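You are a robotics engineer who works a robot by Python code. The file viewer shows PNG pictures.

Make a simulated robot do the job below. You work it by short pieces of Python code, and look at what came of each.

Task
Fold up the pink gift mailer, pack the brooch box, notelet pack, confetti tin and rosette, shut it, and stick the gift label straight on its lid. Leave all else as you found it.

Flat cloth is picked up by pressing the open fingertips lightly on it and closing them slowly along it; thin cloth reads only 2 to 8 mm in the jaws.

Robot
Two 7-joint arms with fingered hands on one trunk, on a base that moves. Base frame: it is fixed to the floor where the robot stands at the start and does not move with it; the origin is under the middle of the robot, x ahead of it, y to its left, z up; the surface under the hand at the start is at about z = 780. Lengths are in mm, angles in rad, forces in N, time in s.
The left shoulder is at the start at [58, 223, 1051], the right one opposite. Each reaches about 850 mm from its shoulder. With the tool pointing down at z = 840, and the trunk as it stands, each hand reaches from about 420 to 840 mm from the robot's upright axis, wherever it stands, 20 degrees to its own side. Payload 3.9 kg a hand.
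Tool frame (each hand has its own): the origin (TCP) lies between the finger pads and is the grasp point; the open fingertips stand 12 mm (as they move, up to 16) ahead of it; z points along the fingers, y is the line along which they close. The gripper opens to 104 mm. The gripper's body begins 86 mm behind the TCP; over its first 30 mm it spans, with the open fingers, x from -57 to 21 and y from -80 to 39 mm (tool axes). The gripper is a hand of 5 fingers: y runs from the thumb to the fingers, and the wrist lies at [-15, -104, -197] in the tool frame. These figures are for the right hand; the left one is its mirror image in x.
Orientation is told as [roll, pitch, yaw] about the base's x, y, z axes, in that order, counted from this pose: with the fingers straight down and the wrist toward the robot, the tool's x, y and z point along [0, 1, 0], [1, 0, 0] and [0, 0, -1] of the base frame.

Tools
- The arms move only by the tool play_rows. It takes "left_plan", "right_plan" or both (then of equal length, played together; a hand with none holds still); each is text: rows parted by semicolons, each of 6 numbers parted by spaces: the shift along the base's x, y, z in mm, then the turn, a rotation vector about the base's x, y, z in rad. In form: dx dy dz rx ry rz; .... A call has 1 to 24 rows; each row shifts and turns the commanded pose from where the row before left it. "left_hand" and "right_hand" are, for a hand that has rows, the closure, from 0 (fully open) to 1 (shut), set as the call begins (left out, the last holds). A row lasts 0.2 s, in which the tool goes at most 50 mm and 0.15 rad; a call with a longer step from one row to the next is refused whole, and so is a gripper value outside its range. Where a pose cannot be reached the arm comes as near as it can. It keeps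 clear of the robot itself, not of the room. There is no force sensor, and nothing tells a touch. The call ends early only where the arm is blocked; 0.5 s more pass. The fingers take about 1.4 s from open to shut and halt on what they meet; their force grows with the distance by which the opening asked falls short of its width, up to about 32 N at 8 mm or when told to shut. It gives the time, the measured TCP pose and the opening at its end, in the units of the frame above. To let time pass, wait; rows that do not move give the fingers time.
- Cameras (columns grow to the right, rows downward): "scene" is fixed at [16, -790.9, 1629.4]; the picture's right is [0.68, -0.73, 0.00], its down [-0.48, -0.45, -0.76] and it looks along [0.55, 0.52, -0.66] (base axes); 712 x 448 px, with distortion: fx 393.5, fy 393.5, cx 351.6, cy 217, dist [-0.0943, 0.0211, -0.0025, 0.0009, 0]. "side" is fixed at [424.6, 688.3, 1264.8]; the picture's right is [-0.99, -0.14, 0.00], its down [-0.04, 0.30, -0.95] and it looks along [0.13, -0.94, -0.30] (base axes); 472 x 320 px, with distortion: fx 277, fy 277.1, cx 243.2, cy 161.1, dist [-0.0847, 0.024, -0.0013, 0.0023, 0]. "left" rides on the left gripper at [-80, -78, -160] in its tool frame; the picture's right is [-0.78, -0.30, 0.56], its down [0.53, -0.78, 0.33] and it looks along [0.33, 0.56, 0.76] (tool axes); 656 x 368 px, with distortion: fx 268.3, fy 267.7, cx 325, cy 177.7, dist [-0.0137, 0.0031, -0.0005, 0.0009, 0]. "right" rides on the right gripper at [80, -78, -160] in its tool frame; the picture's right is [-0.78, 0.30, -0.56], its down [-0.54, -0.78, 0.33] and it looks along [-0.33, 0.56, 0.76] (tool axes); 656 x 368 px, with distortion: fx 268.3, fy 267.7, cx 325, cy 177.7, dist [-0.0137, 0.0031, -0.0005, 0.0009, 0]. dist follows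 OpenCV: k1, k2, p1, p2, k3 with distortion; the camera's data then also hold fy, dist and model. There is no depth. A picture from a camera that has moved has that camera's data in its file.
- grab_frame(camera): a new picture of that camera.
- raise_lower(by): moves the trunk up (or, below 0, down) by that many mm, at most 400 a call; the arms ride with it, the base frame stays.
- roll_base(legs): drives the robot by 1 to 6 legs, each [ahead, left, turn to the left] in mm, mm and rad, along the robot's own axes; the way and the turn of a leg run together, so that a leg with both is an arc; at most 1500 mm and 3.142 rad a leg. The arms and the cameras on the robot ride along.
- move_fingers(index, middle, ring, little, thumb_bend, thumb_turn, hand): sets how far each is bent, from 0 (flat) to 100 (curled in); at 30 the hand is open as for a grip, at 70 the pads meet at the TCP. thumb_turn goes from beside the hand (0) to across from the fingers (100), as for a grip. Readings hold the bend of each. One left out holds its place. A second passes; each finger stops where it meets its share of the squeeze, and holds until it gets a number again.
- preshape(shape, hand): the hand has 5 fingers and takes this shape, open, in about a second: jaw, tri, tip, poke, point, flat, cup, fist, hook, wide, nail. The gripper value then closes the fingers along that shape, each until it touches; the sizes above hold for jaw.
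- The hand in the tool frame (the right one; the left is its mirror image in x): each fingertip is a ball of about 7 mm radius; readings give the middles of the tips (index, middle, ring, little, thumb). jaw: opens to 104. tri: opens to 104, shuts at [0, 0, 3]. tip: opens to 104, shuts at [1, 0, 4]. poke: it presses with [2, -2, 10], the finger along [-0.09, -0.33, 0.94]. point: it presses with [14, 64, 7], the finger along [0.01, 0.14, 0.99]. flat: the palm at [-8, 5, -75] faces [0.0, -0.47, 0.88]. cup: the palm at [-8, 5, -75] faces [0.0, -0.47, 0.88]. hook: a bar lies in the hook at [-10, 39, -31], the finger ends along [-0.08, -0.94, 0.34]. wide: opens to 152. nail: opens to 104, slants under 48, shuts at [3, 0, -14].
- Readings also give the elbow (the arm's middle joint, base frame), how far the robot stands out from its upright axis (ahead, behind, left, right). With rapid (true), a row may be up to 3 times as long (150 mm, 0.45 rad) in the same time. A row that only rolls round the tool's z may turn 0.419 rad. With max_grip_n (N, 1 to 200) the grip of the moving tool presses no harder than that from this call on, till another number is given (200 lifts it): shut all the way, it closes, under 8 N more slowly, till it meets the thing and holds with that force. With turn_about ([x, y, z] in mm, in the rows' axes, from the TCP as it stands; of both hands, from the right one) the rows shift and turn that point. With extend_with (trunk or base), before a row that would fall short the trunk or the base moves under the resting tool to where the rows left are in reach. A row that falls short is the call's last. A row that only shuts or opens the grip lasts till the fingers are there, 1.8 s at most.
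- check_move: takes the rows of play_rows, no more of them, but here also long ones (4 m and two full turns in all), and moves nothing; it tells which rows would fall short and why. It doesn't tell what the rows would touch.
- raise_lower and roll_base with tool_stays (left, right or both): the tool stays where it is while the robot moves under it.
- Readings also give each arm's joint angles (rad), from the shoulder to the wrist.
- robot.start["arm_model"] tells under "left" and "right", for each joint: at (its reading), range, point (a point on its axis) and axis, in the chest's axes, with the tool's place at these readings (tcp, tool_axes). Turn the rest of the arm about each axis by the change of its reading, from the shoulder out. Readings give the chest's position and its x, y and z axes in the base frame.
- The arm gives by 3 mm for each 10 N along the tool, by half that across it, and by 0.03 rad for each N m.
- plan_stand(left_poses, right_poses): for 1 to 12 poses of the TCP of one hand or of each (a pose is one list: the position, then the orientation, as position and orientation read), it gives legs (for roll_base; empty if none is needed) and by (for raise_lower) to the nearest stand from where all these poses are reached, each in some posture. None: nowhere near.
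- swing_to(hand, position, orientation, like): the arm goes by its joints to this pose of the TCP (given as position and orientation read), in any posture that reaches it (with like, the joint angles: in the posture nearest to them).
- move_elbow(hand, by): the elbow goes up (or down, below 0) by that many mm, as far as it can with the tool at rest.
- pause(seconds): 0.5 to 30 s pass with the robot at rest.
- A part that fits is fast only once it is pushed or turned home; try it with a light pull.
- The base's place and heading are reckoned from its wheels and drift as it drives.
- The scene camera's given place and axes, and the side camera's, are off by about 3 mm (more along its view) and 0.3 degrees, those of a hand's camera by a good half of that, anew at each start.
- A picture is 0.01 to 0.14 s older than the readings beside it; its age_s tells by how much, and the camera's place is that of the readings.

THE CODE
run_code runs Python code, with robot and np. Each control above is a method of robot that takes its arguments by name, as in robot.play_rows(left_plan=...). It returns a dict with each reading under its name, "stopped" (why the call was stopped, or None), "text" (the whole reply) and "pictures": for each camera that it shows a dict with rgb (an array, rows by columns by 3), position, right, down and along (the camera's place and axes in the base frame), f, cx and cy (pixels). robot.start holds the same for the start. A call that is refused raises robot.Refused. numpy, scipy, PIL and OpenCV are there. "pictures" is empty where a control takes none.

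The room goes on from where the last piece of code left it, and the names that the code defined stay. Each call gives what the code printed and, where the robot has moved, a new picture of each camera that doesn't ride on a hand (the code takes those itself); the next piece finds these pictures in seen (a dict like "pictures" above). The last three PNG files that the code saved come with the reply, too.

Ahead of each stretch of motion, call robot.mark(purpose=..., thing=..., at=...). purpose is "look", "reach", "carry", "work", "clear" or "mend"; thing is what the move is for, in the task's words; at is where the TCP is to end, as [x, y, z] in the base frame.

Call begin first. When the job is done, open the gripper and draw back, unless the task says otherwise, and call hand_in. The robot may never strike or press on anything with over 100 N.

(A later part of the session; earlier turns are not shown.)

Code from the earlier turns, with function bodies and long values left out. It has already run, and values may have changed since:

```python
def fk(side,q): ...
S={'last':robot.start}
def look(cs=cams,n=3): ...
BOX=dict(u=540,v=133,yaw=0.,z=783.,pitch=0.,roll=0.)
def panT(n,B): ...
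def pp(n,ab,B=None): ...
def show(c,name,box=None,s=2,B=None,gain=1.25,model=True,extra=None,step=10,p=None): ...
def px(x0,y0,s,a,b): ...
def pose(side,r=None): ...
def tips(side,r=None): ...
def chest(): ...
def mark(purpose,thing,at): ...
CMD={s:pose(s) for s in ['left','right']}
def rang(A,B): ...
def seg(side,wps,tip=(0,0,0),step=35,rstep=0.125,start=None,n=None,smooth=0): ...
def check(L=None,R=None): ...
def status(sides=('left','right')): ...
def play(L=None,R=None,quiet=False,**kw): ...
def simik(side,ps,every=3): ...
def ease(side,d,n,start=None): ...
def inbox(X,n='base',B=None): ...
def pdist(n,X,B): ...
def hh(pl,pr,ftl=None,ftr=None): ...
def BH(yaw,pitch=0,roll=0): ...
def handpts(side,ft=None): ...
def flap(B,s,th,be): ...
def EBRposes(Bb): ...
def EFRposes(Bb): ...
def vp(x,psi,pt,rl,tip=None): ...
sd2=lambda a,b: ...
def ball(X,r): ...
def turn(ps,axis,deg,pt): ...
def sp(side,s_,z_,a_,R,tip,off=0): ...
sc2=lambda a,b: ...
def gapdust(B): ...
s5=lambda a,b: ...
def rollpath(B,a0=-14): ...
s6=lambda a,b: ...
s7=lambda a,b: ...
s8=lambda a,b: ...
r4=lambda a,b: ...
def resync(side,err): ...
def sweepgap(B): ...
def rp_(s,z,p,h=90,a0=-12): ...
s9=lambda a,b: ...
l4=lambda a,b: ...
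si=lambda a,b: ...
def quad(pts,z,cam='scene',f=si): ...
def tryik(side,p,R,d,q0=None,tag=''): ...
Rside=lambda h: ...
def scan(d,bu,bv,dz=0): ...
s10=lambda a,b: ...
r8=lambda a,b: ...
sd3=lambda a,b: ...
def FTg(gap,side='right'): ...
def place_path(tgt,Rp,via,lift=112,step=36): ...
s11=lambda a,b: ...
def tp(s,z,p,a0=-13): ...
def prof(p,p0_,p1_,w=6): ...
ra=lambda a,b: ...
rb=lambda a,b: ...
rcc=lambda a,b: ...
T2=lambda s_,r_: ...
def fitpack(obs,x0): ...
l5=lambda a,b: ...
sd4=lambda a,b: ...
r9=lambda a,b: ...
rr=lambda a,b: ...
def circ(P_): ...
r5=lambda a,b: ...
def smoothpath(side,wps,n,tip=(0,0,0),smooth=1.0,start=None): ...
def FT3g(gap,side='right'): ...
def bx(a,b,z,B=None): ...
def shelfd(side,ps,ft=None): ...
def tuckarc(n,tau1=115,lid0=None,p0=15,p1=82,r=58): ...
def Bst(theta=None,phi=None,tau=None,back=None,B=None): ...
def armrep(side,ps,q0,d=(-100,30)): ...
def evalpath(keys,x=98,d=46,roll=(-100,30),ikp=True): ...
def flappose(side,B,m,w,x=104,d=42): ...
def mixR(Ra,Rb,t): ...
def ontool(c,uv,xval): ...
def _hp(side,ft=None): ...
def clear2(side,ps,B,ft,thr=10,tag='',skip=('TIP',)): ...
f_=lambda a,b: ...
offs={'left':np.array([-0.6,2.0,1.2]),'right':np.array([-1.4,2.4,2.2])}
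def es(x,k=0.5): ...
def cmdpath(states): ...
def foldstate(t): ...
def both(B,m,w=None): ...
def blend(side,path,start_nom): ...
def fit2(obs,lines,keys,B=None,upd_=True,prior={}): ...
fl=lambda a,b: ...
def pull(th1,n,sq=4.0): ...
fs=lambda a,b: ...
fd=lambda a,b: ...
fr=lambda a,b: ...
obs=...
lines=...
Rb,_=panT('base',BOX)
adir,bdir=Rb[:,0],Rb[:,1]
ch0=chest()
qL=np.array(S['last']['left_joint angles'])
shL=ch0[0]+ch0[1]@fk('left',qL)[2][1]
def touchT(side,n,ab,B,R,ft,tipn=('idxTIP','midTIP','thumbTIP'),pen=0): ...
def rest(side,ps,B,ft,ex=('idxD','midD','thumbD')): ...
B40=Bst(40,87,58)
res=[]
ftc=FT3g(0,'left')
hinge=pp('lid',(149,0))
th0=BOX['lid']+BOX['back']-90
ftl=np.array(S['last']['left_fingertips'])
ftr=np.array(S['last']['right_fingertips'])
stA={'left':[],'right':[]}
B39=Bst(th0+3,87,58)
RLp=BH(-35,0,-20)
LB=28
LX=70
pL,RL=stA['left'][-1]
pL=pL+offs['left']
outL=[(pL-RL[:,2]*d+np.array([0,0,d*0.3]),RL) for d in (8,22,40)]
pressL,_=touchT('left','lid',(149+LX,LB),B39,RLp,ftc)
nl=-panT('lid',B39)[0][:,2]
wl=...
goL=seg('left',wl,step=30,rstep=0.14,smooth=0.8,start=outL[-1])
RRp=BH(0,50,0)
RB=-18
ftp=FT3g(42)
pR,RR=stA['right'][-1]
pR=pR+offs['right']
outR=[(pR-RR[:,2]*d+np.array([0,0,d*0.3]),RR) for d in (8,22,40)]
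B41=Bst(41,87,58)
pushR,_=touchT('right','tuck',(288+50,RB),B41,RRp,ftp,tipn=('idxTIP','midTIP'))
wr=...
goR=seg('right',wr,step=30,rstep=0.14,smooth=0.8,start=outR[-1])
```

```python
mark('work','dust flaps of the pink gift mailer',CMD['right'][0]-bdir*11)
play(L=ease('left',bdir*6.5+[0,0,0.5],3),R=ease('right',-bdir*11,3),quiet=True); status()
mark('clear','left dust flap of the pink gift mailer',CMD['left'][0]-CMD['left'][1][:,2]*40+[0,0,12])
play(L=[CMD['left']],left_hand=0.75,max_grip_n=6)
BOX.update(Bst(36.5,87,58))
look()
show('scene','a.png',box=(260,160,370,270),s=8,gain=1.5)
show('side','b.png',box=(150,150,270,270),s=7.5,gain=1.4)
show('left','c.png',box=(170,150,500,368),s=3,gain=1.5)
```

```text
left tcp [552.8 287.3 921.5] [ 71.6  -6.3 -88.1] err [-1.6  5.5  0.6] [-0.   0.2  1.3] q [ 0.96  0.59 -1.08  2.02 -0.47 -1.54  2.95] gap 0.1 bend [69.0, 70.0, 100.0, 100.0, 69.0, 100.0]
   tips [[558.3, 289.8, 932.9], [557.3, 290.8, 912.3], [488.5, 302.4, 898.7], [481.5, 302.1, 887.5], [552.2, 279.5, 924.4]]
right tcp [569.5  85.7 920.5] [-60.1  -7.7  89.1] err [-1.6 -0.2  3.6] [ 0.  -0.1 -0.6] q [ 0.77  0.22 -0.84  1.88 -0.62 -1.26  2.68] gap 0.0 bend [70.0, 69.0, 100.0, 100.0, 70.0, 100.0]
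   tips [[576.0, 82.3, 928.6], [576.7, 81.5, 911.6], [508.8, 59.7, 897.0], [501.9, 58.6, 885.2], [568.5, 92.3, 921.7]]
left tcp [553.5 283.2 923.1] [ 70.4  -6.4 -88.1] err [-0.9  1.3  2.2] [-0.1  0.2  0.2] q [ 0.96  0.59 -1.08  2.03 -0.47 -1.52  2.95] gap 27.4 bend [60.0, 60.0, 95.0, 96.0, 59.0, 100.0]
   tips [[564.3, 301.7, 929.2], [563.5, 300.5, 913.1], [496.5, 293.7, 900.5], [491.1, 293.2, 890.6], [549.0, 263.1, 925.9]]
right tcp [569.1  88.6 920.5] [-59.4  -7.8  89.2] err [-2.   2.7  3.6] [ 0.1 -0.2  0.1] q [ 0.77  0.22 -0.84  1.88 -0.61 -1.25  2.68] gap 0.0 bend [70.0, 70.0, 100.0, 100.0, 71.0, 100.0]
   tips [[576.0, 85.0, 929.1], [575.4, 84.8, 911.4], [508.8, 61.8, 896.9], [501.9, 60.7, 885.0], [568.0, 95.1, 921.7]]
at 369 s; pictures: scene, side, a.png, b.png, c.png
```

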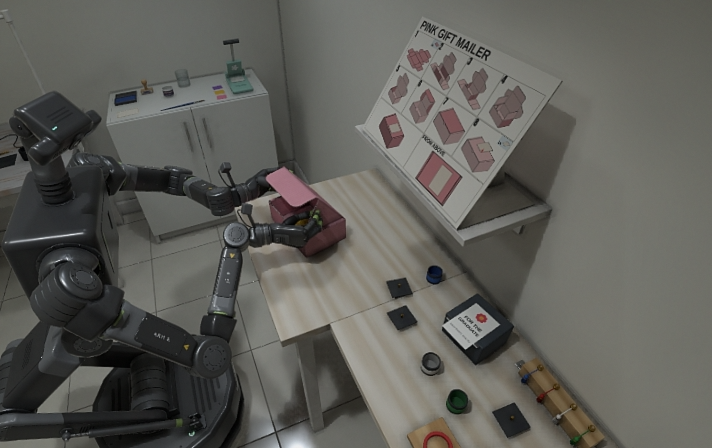

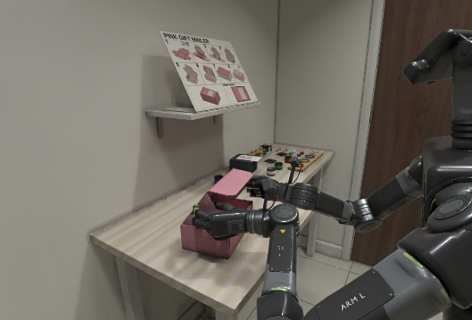

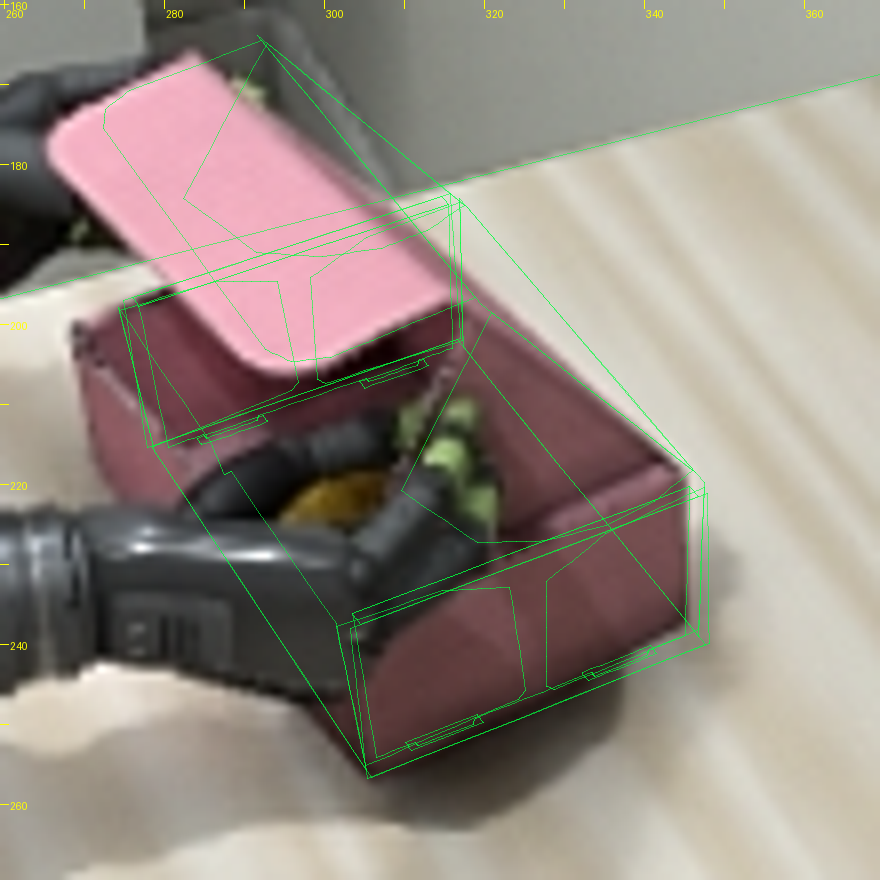

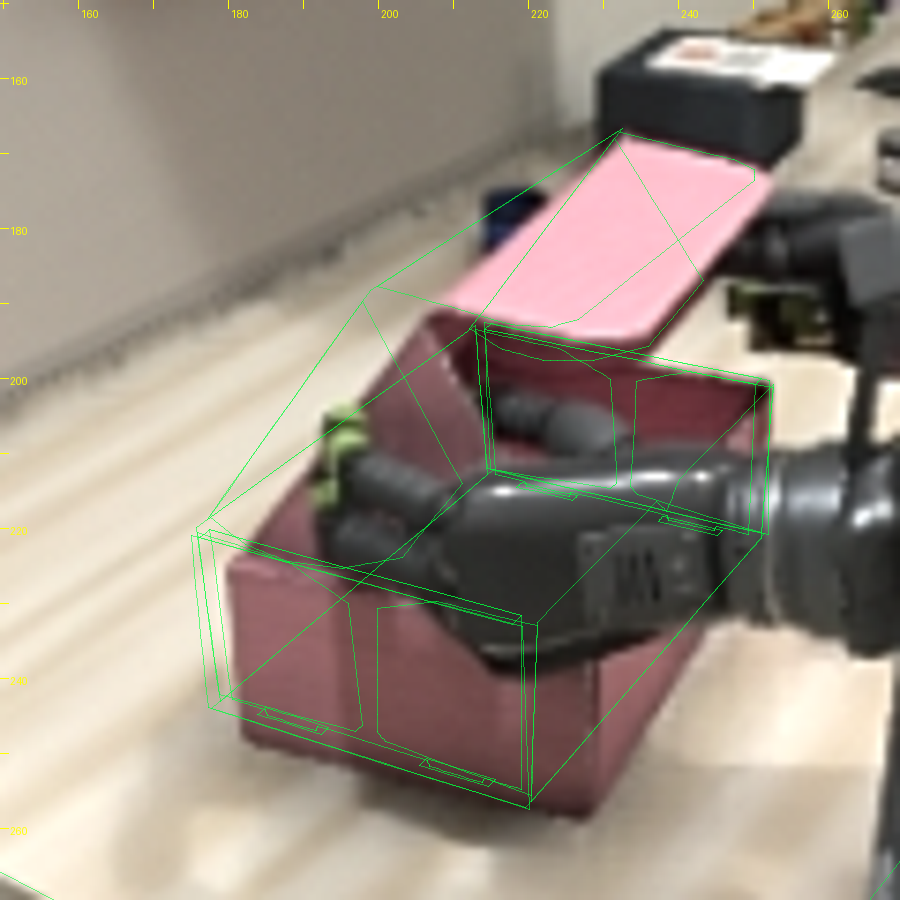

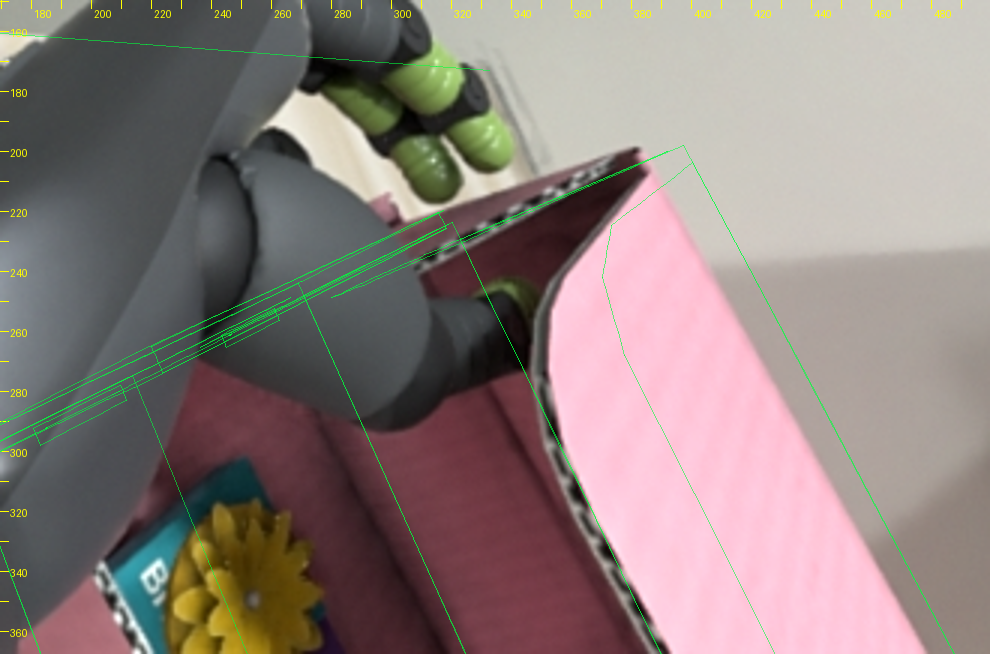

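```python
fs=lambda a,b: px(260,160,8,a,b); fd=lambda a,b: px(150,150,7.5,a,b); fl=lambda a,b: px(170,150,3,a,b)
obs=[('left',fl(640,150),'lid',(289,97,-1)),('scene',fs(192,50),'lid',(289,97,-1)),('scene',fs(685,625),'base',(73,-110.8,-1)),('scene',fs(370,772),'base',(-73,-110.8,-1)),('side',fd(243,742),'base',(73,110.8,-1)),('side',fd(592,820),'base',(-73,110.8,-1)),('side',fd(422,312),'lid',(289,97,-1)),('side',fd(622,138),'lid',(289,-97,-1)),('side',fd(228,565),'back',(149,104,-1)),('scene',fs(683,463),'back',(149,-104,-1)),('scene',fs(75,330),'front',(-149.5,105.5))]
lines=[('left',fl(105,570),'front',(-149.5,-105),(-149.5,105)),('left',fl(580,510),'tuck',(360,-76),(360,76)),('left',fl(430,263),'dustL',(282,97),(257,166))]
fit2(obs,lines,['u','v','yaw','back','lid','dustL','tuck','front'])
Rb,_=panT('base',BOX); adir,bdir=Rb[:,0],Rb[:,1]
T_=np.array(tips('right')); c=(T_[0]+T_[1])/4+T_[4]/2; y=inbox(c,'lid'); print(y.round(1),'d',np.hypot(abs(y[1])-97,y[2]).round(1),'phi',np.degrees(np.arctan2(y[2],abs(y[1])-97)).round(1))
for s in ('left','right'): clear2(s,pose(s),BOX,np.array(S['last'][s+'_fingertips']),thr=16,tag=s,skip=('none',))
show('scene','a.png',box=(260,160,370,270),s=8,gain=1.5)
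show('side','b.png',box=(150,150,270,270),s=7.5,gain=1.4)
show('right','c.png',box=(156,150,486,368),s=3,gain=1.5)
```

```text
code225:7: RuntimeWarning: invalid value encountered in divide
  e=Y[i+1]-Y[i]; e/=np.linalg.norm(e); v=np.array(uv)-Y[i]; r.append([e[0]*v[1]-e[1]*v[0]])
{'u': 572.4, 'v': 191.7, 'yaw': 12.3, 'back': 86.3, 'lid': 42.3, 'dustL': 89.3, 'tuck': 57.2, 'front': 86.9} res [0.3, -0.2, -0.3, 0.4, 0.5, 0.1, -0.0, 1.8, -0.5, 0.7, 0.2, 1.0, 0.8, 0.1, 0.6, -0.0, -0.8, -0.9, 0.3, -0.4, -1.1, 0.0, -0.1, 0.0, -0.0]
[257.7 -99.2  39.3] d 39.3 phi 86.8
left | lid:idxTIP 5i; lid:midTIP 11i; tuck:thumbB 7i; dustL:idxTIP 4o; dustL:midTIP 3o; dustL:thumbTIP 14i; dustL:ringM -4o; dustL:litM 5o; outL:litP 11o; spL:litP 11o; inL:litP 15i
right | front:litM 12i; tuck:thumbB 12i; earFR:litP 10o; dustR:idxTIP -1o; dustR:midTIP -2o; dustR:thumbTIP -3i; dustR:ringM 10o; outR:litP 7o; spR:litP 7o; inR:litP 11i
at 369 s; pictures: a.png, b.png, c.png
```

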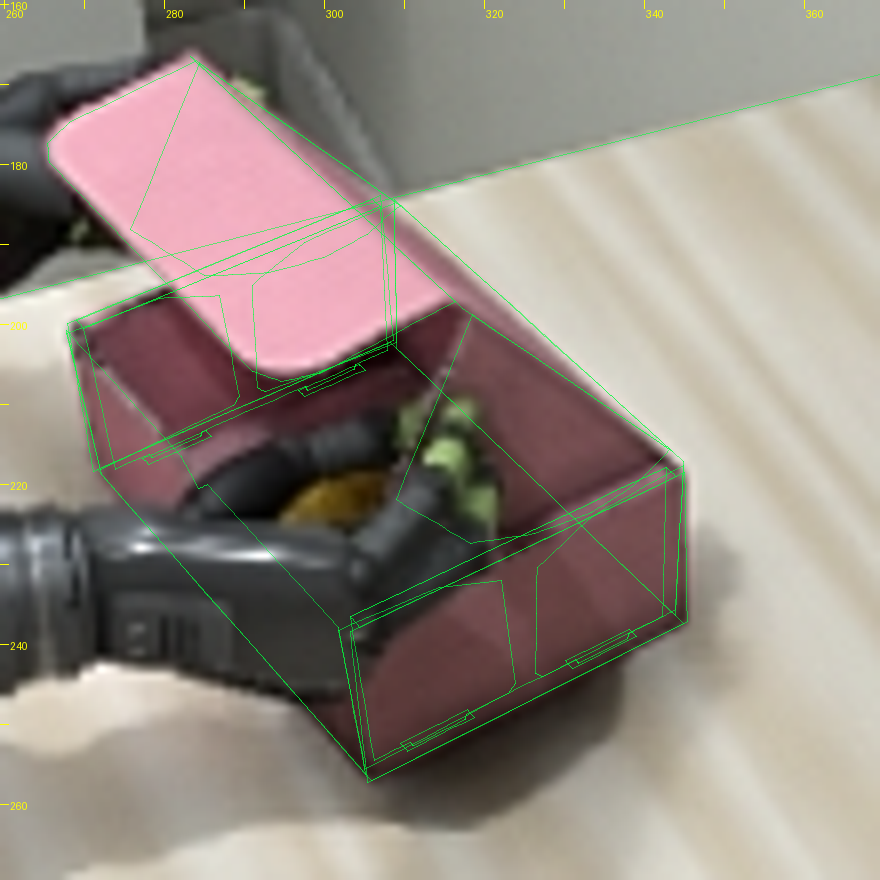

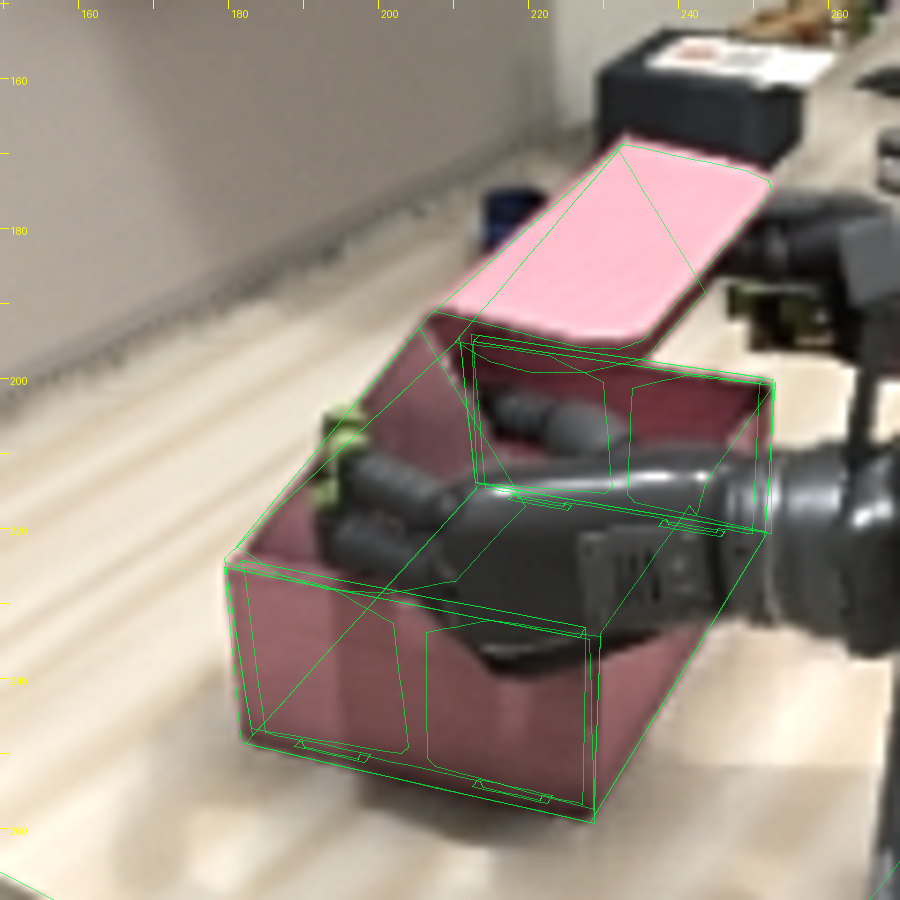

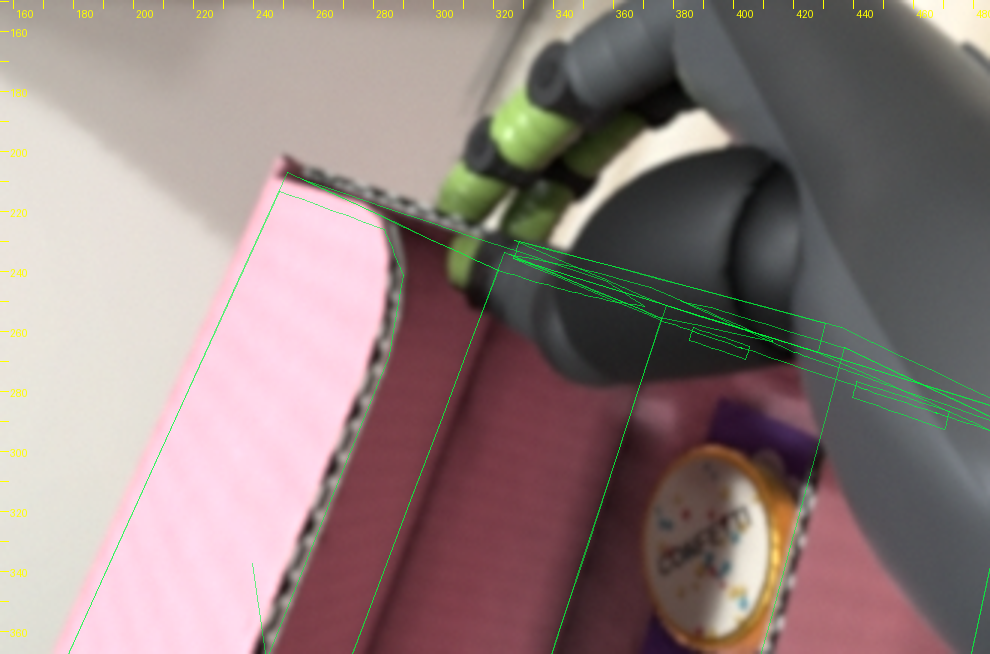

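```python
BOX['dustR']=87; BOX['dustL']=88
ftl=np.array(S['last']['left_fingertips']); ftr=np.array(S['last']['right_fingertips'])
pL,RL=pose('left'); RL=CMD['left'][1]
RLp=BH(-42,0,-20)
pressL,who=touchT('left','lid',(149+LX,LB),BOX,RLp,ftl); print(who,inbox(pressL[0]),rest('left',pressL,BOX,ftl),np.linalg.norm(pressL[0]+RLp@np.array([15,-104,-197.])-shL))
nl=-panT('lid',BOX)[0][:,2]
wl=[(pL-adir*28+bdir*5,RL),(pL-adir*58+bdir*24+[0,0,3],RL),(bx(-62,150,160),mixR(RL,RLp,0.22)),(bx(-10,152,195),mixR(RL,RLp,0.6)),(pressL[0]+nl*32+bdir*55+[0,0,15],mixR(RL,RLp,0.92)),(pressL[0]+nl*16,RLp)]
goL=seg('left',wl,step=22,rstep=0.14,smooth=0.6,start=(pL,RL))
goL=[(pL-adir*8+bdir*1.5,RL)]+goL
for i,ps in enumerate(goL): clear2('left',ps,BOX,ftl,thr=18,tag='L%d %s %s'%(i,inbox(ps[0]).round(),hh(ps,pose('right'),ftl,ftr)),skip=('none',))
goLc=[(p-offs['left'],R) for p,R in goL]
t=check(L=goLc)
```

```text
thumbTIP [ 56.168919    15.27033238 140.19057632] (np.float64(4.217315303201969), 'lid:thumbD') 578.1724700757874
L0 [ -7.  95. 140.] wrist-wrist 69 | lid:idxTIP 10i; lid:midTIP 17i; tuck:thumbB 8i; earFL:litP 16o; dustL:idxTIP 5o; dustL:midTIP 4o; dustL:thumbTIP 13i; dustL:ringM -0o; dustL:litM 9o; outL:litP 12o; outL:palm 18o; spL:litP 12o; inL:litP 15i
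L1 [-20.  97. 140.] wrist-wrist 70 | front:litM 17i; tuck:thumbB 7i; earFL:litP 17o; dustL:idxTIP 8o; dustL:midTIP 6o; dustL:thumbTIP 11i; dustL:ringM 9o; dustL:litP 17o; outL:litP 13o; spL:litP 13o; inL:litM 17i
L2 [-39. 106. 141.] wrist-wrist 80 | tuck:thumbB 10i; dustL:idxTIP 16o; dustL:midTIP 14o; dustL:thumbTIP 10i
L3 [-54. 117. 144.] wrist-wrist 92 | 
L4 [-58. 127. 148.] wrist-wrist 124 | 
L5 [-60. 136. 153.] wrist-wrist 156 | 
L6 [-61. 146. 158.] thumbB-wrist 180 | 
L7 [-57. 150. 164.] thumbB-wrist 190 | 
L8 [-48. 151. 170.] thumbTIP-adapter 197 | 
L9 [-39. 151. 176.] thumbTIP-adapter 203 | 
L10 [-30. 151. 182.] thumbTIP-thumbB 210 | 
L11 [-21. 152. 188.] thumbTIP-thumbB 214 | 
L12 [-12. 151. 193.] thumbTIP-thumbB 218 | 
L13 [  2. 141. 192.] thumbTIP-thumbB 213 | 
L14 [ 17. 127. 189.] thumbTIP-thumbB 205 | 
L15 [ 33. 113. 186.] idxTIP-thumbTIP 198 | lid:thumbTIP 17o; dustL:thumbTIP 17o
L16 [ 49. 100. 182.] idxTIP-thumbTIP 188 | 
L17 [ 64.  86. 179.] idxTIP-thumbTIP 181 | 
L18 [ 77.  71. 175.] idxTIP-thumbTIP 173 | 
L19 [ 77.  53. 167.] idxTIP-thumbTIP 157 | 
L20 [ 73.  34. 159.] idxTIP-thumbTIP 138 | 
L21 [ 69.  15. 150.] idxTIP-thumbTIP 121 | lid:thumbTIP 16o
every row is in reach
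left fingertips at the last pose, as now bent (base frame): [[684.0, -64.0, 933.0], [697.0, -55.0, 927.0], [709.0, -11.0, 978.0], [718.0, -3.0, 979.0], [666.0, -26.0, 931.0]]
at 369 s; pictures: scene, side
```

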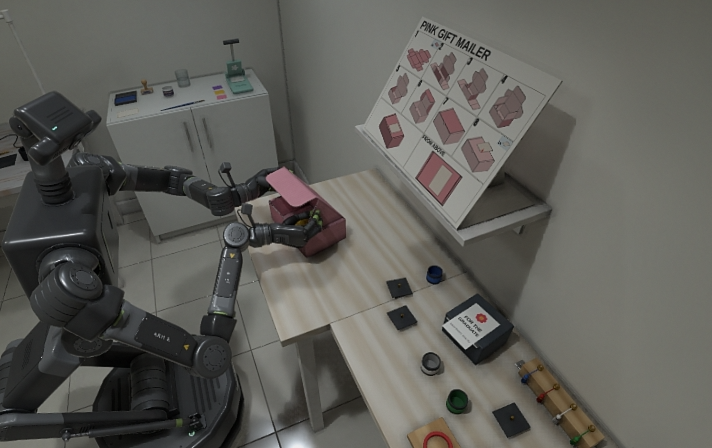

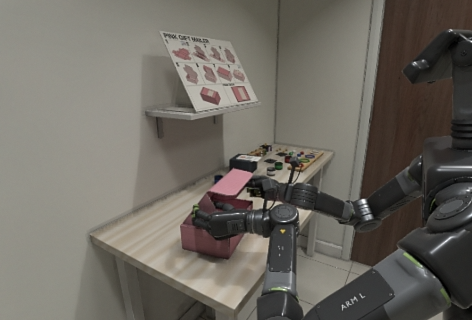

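```python
mark('clear','left dust flap of the pink gift mailer',goLc[6][0])
play(L=goLc[:7])
look()
show('scene','a.png',box=(260,160,370,270),s=8,gain=1.5)
show('side','b.png',box=(150,150,270,270),s=7.5,gain=1.4)
show('left','c.png',box=(250,120,580,368),s=3,gain=1.5)
```

```text
left tcp [481.6 323.3 940.3] [ 52.9   4.6 -77.8] err [-0.7  4.1  0.5] [ 0.1 -0.   0.1] q [ 0.7   0.95 -0.76  2.37 -0.21 -1.18  2.59] gap 27.5 bend [60.0, 60.0, 95.0, 96.0, 59.0, 100.0]
   tips [[497.7, 335.7, 949.4], [496.2, 339.0, 933.8], [431.2, 353.8, 927.2], [423.1, 357.4, 917.1], [471.2, 305.4, 938.7]]
right tcp [569.   89.  919.8] [-59.3  -7.7  89. ] err [-2.1  3.1  2.9] [-0.  -0.1  0.2] q [ 0.77  0.22 -0.84  1.88 -0.61 -1.25  2.68] gap 0.0 bend [70.0, 70.0, 100.0, 100.0, 71.0, 100.0]
   tips [[575.9, 85.4, 928.4], [575.2, 86.4, 910.2], [508.6, 62.0, 896.4], [501.8, 60.9, 884.6], [567.2, 95.2, 921.4]]
at 371 s; pictures: scene, side, a.png, b.png, c.png
```

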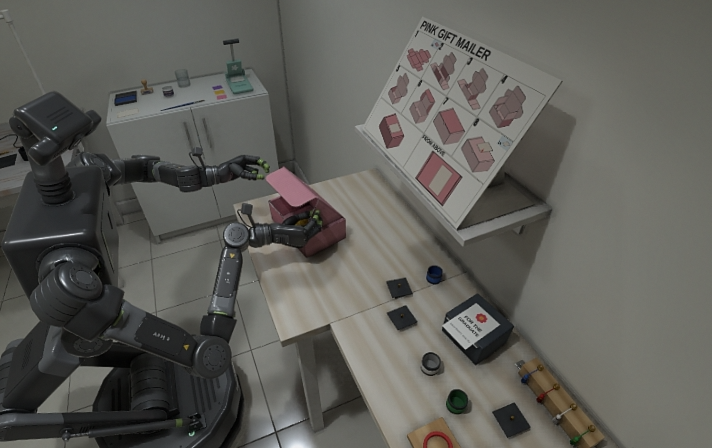

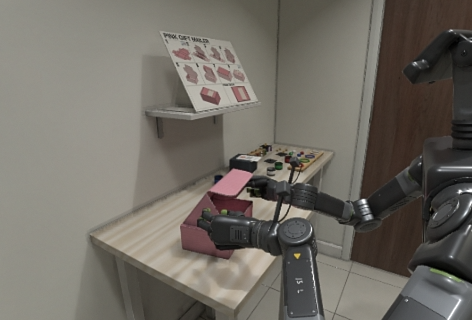

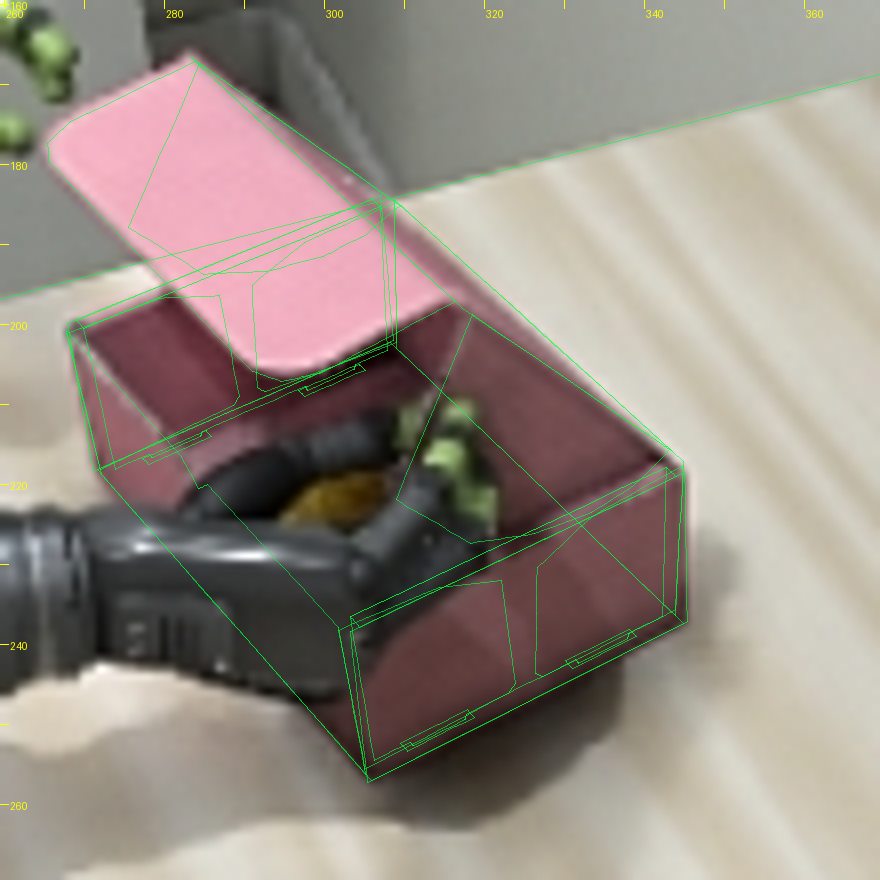

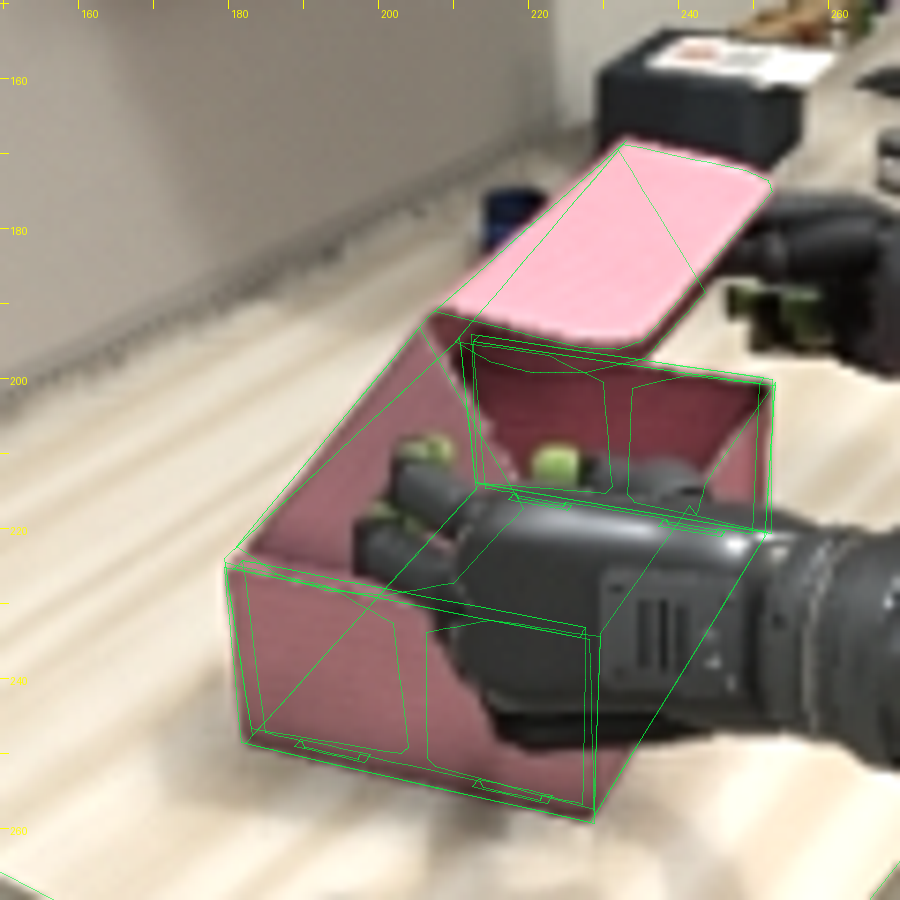

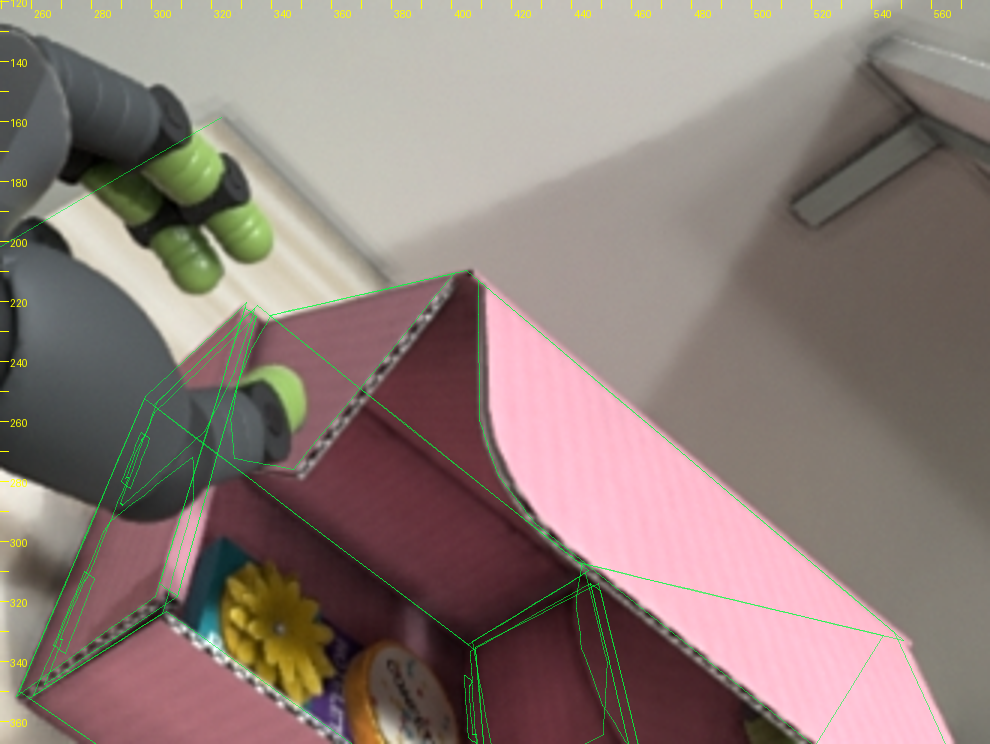

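```python
rest_=goLc[7:]+[(pressL[0]+nl*7-offs['left'],RLp)]
mark('reach','lid of the pink gift mailer',pressL[0])
play(L=rest_)
look()
ftl=np.array(S['last']['left_fingertips'])
print(inbox(np.array(tips('left')),'lid').round(1)[[0,1,4]])
show('scene','a.png',box=(250,130,380,270),s=6.5,gain=1.5)
show('side','b.png',box=(140,140,280,280),s=6.5,gain=1.4)
show('left','c.png',s=1.5,gain=1.3)
```

```text
left tcp [629.6 220.4 927.5] [-29.6   0.2 -20.2] err [-0.4  2.6  1.1] [-0.3 -0.1  0.1] q [ 1.68  0.41 -1.21  0.94  1.65 -1.16  0.06] gap 27.5 bend [60.0, 60.0, 95.0, 96.0, 59.0, 100.0]
   tips [[642.7, 202.3, 927.0], [650.5, 215.2, 921.3], [644.1, 260.6, 970.2], [648.0, 273.1, 972.1], [611.0, 229.3, 925.3]]
right tcp [568.9  88.7 920. ] [-59.3  -7.7  89. ] err [-2.2  2.8  3.1] [-0.  -0.1  0.2] q [ 0.77  0.22 -0.84  1.88 -0.61 -1.25  2.68] gap 0.0 bend [70.0, 70.0, 100.0, 100.0, 71.0, 100.0]
   tips [[575.3, 86.2, 926.9], [574.1, 85.1, 910.8], [508.5, 61.8, 896.6], [501.7, 60.6, 884.8], [567.1, 94.9, 921.6]]
[[204.3  -4.6 -37.3]
 [193.4   6.3 -41.8]
 [218.7  28.5 -16.5]]
at 375 s; pictures: scene, side, a.png, b.png, c.png
```

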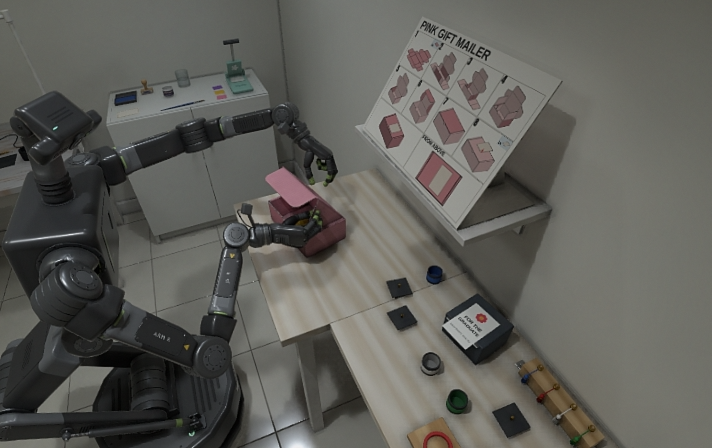

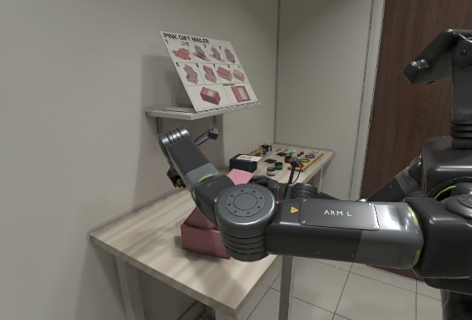

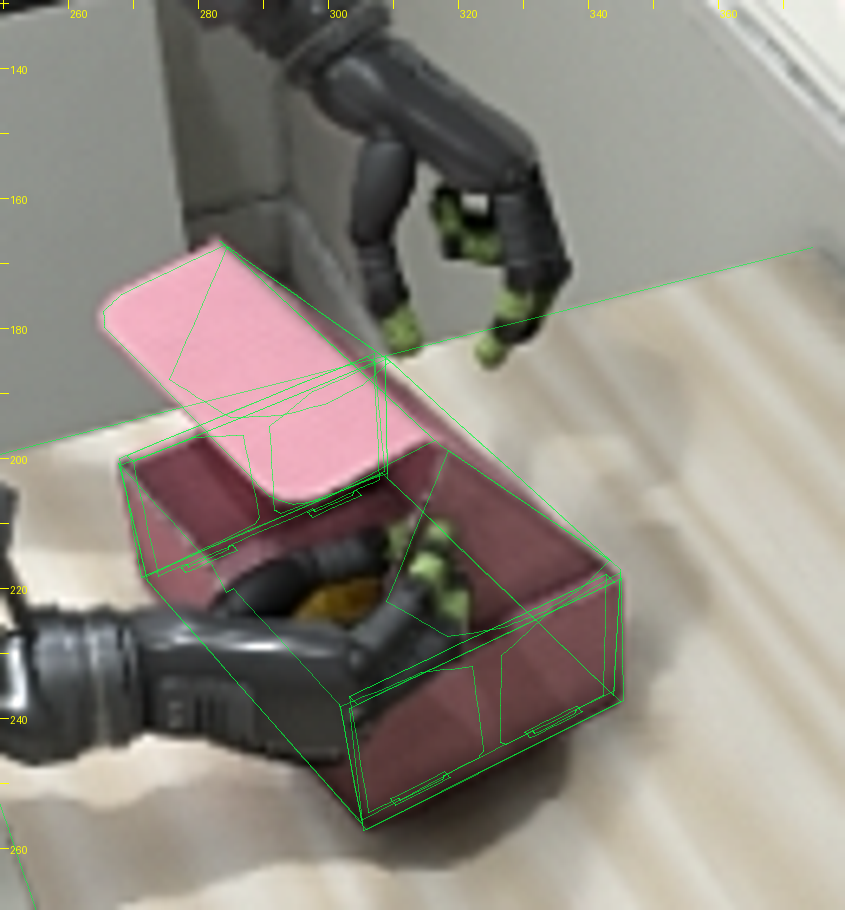

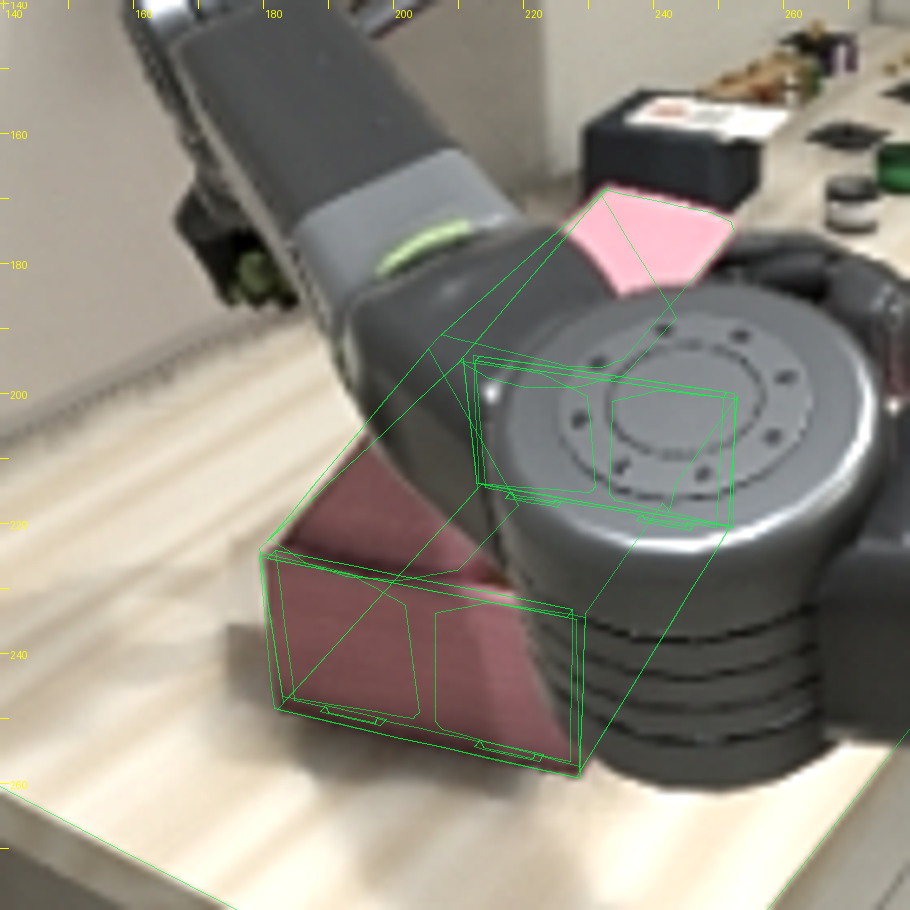

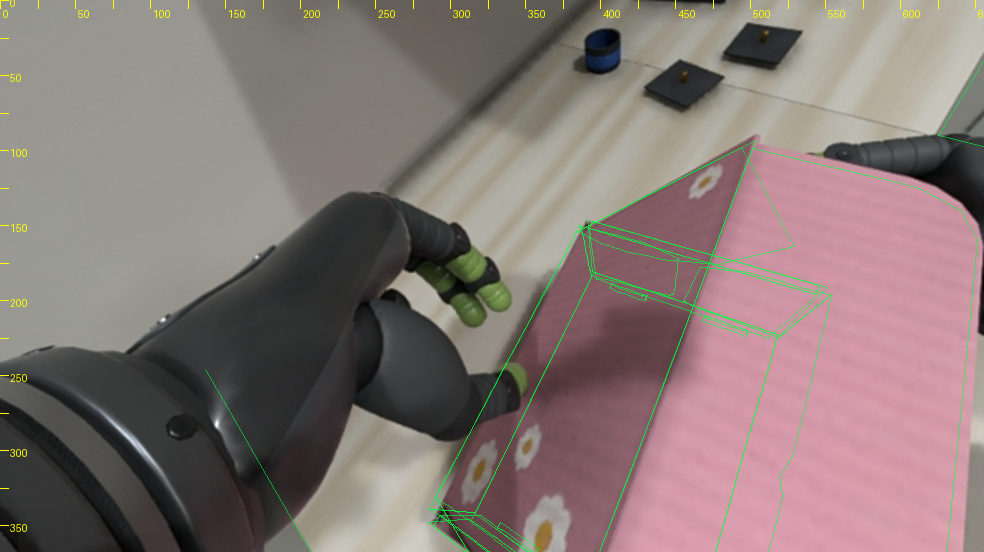

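```python
offs['left']=np.array([-0.4,2.6,1.1])
mark('work','lid of the pink gift mailer',pressL[0])
play(L=ease('left',-nl*8.0,2),quiet=True)
mark('clear','right dust flap of the pink gift mailer',CMD['right'][0]-CMD['right'][1][:,2]*45)
play(R=[CMD['right']],right_hand=0.72,max_grip_n=4)
look()
print(inbox(np.array(tips('left')),'lid').round(1)[[0,1,4]])
show('scene','a.png',box=(250,130,380,270),s=6.5,gain=1.5)
show('right','b.png',box=(156,150,486,368),s=3,gain=1.5)
show('left','c.png',s=1.5,gain=1.3)
```

```text
left tcp [624.  218.6 923.6] [-29.6   0.2 -20.3] err [0.1 2.2 2.2] [-0.4 -0.1  0.1] q [ 1.67  0.43 -1.21  0.99  1.64 -1.15  0.09] gap 25.6 bend [60.0, 60.0, 95.0, 96.0, 61.0, 100.0]
   tips [[637.1, 200.5, 923.2], [644.8, 213.4, 917.4], [638.4, 258.8, 966.2], [642.4, 271.4, 968.2], [605.8, 227.7, 920.4]]
right tcp [568.9  88.8 919.5] [-59.2  -7.8  89. ] err [-2.2  2.9  2.6] [0.  0.  0.3] q [ 0.77  0.22 -0.84  1.88 -0.61 -1.25  2.68] gap 29.0 bend [59.0, 59.0, 95.0, 97.0, 59.0, 100.0]
   tips [[584.0, 72.4, 924.5], [582.1, 74.0, 907.1], [515.6, 68.6, 896.5], [508.5, 65.9, 885.1], [559.9, 109.2, 922.5]]
[[205.   -5.2 -30.3]
 [194.    5.7 -34.8]
 [218.2  28.   -9.2]]
at 378 s; pictures: scene, side, a.png, b.png, c.png
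```

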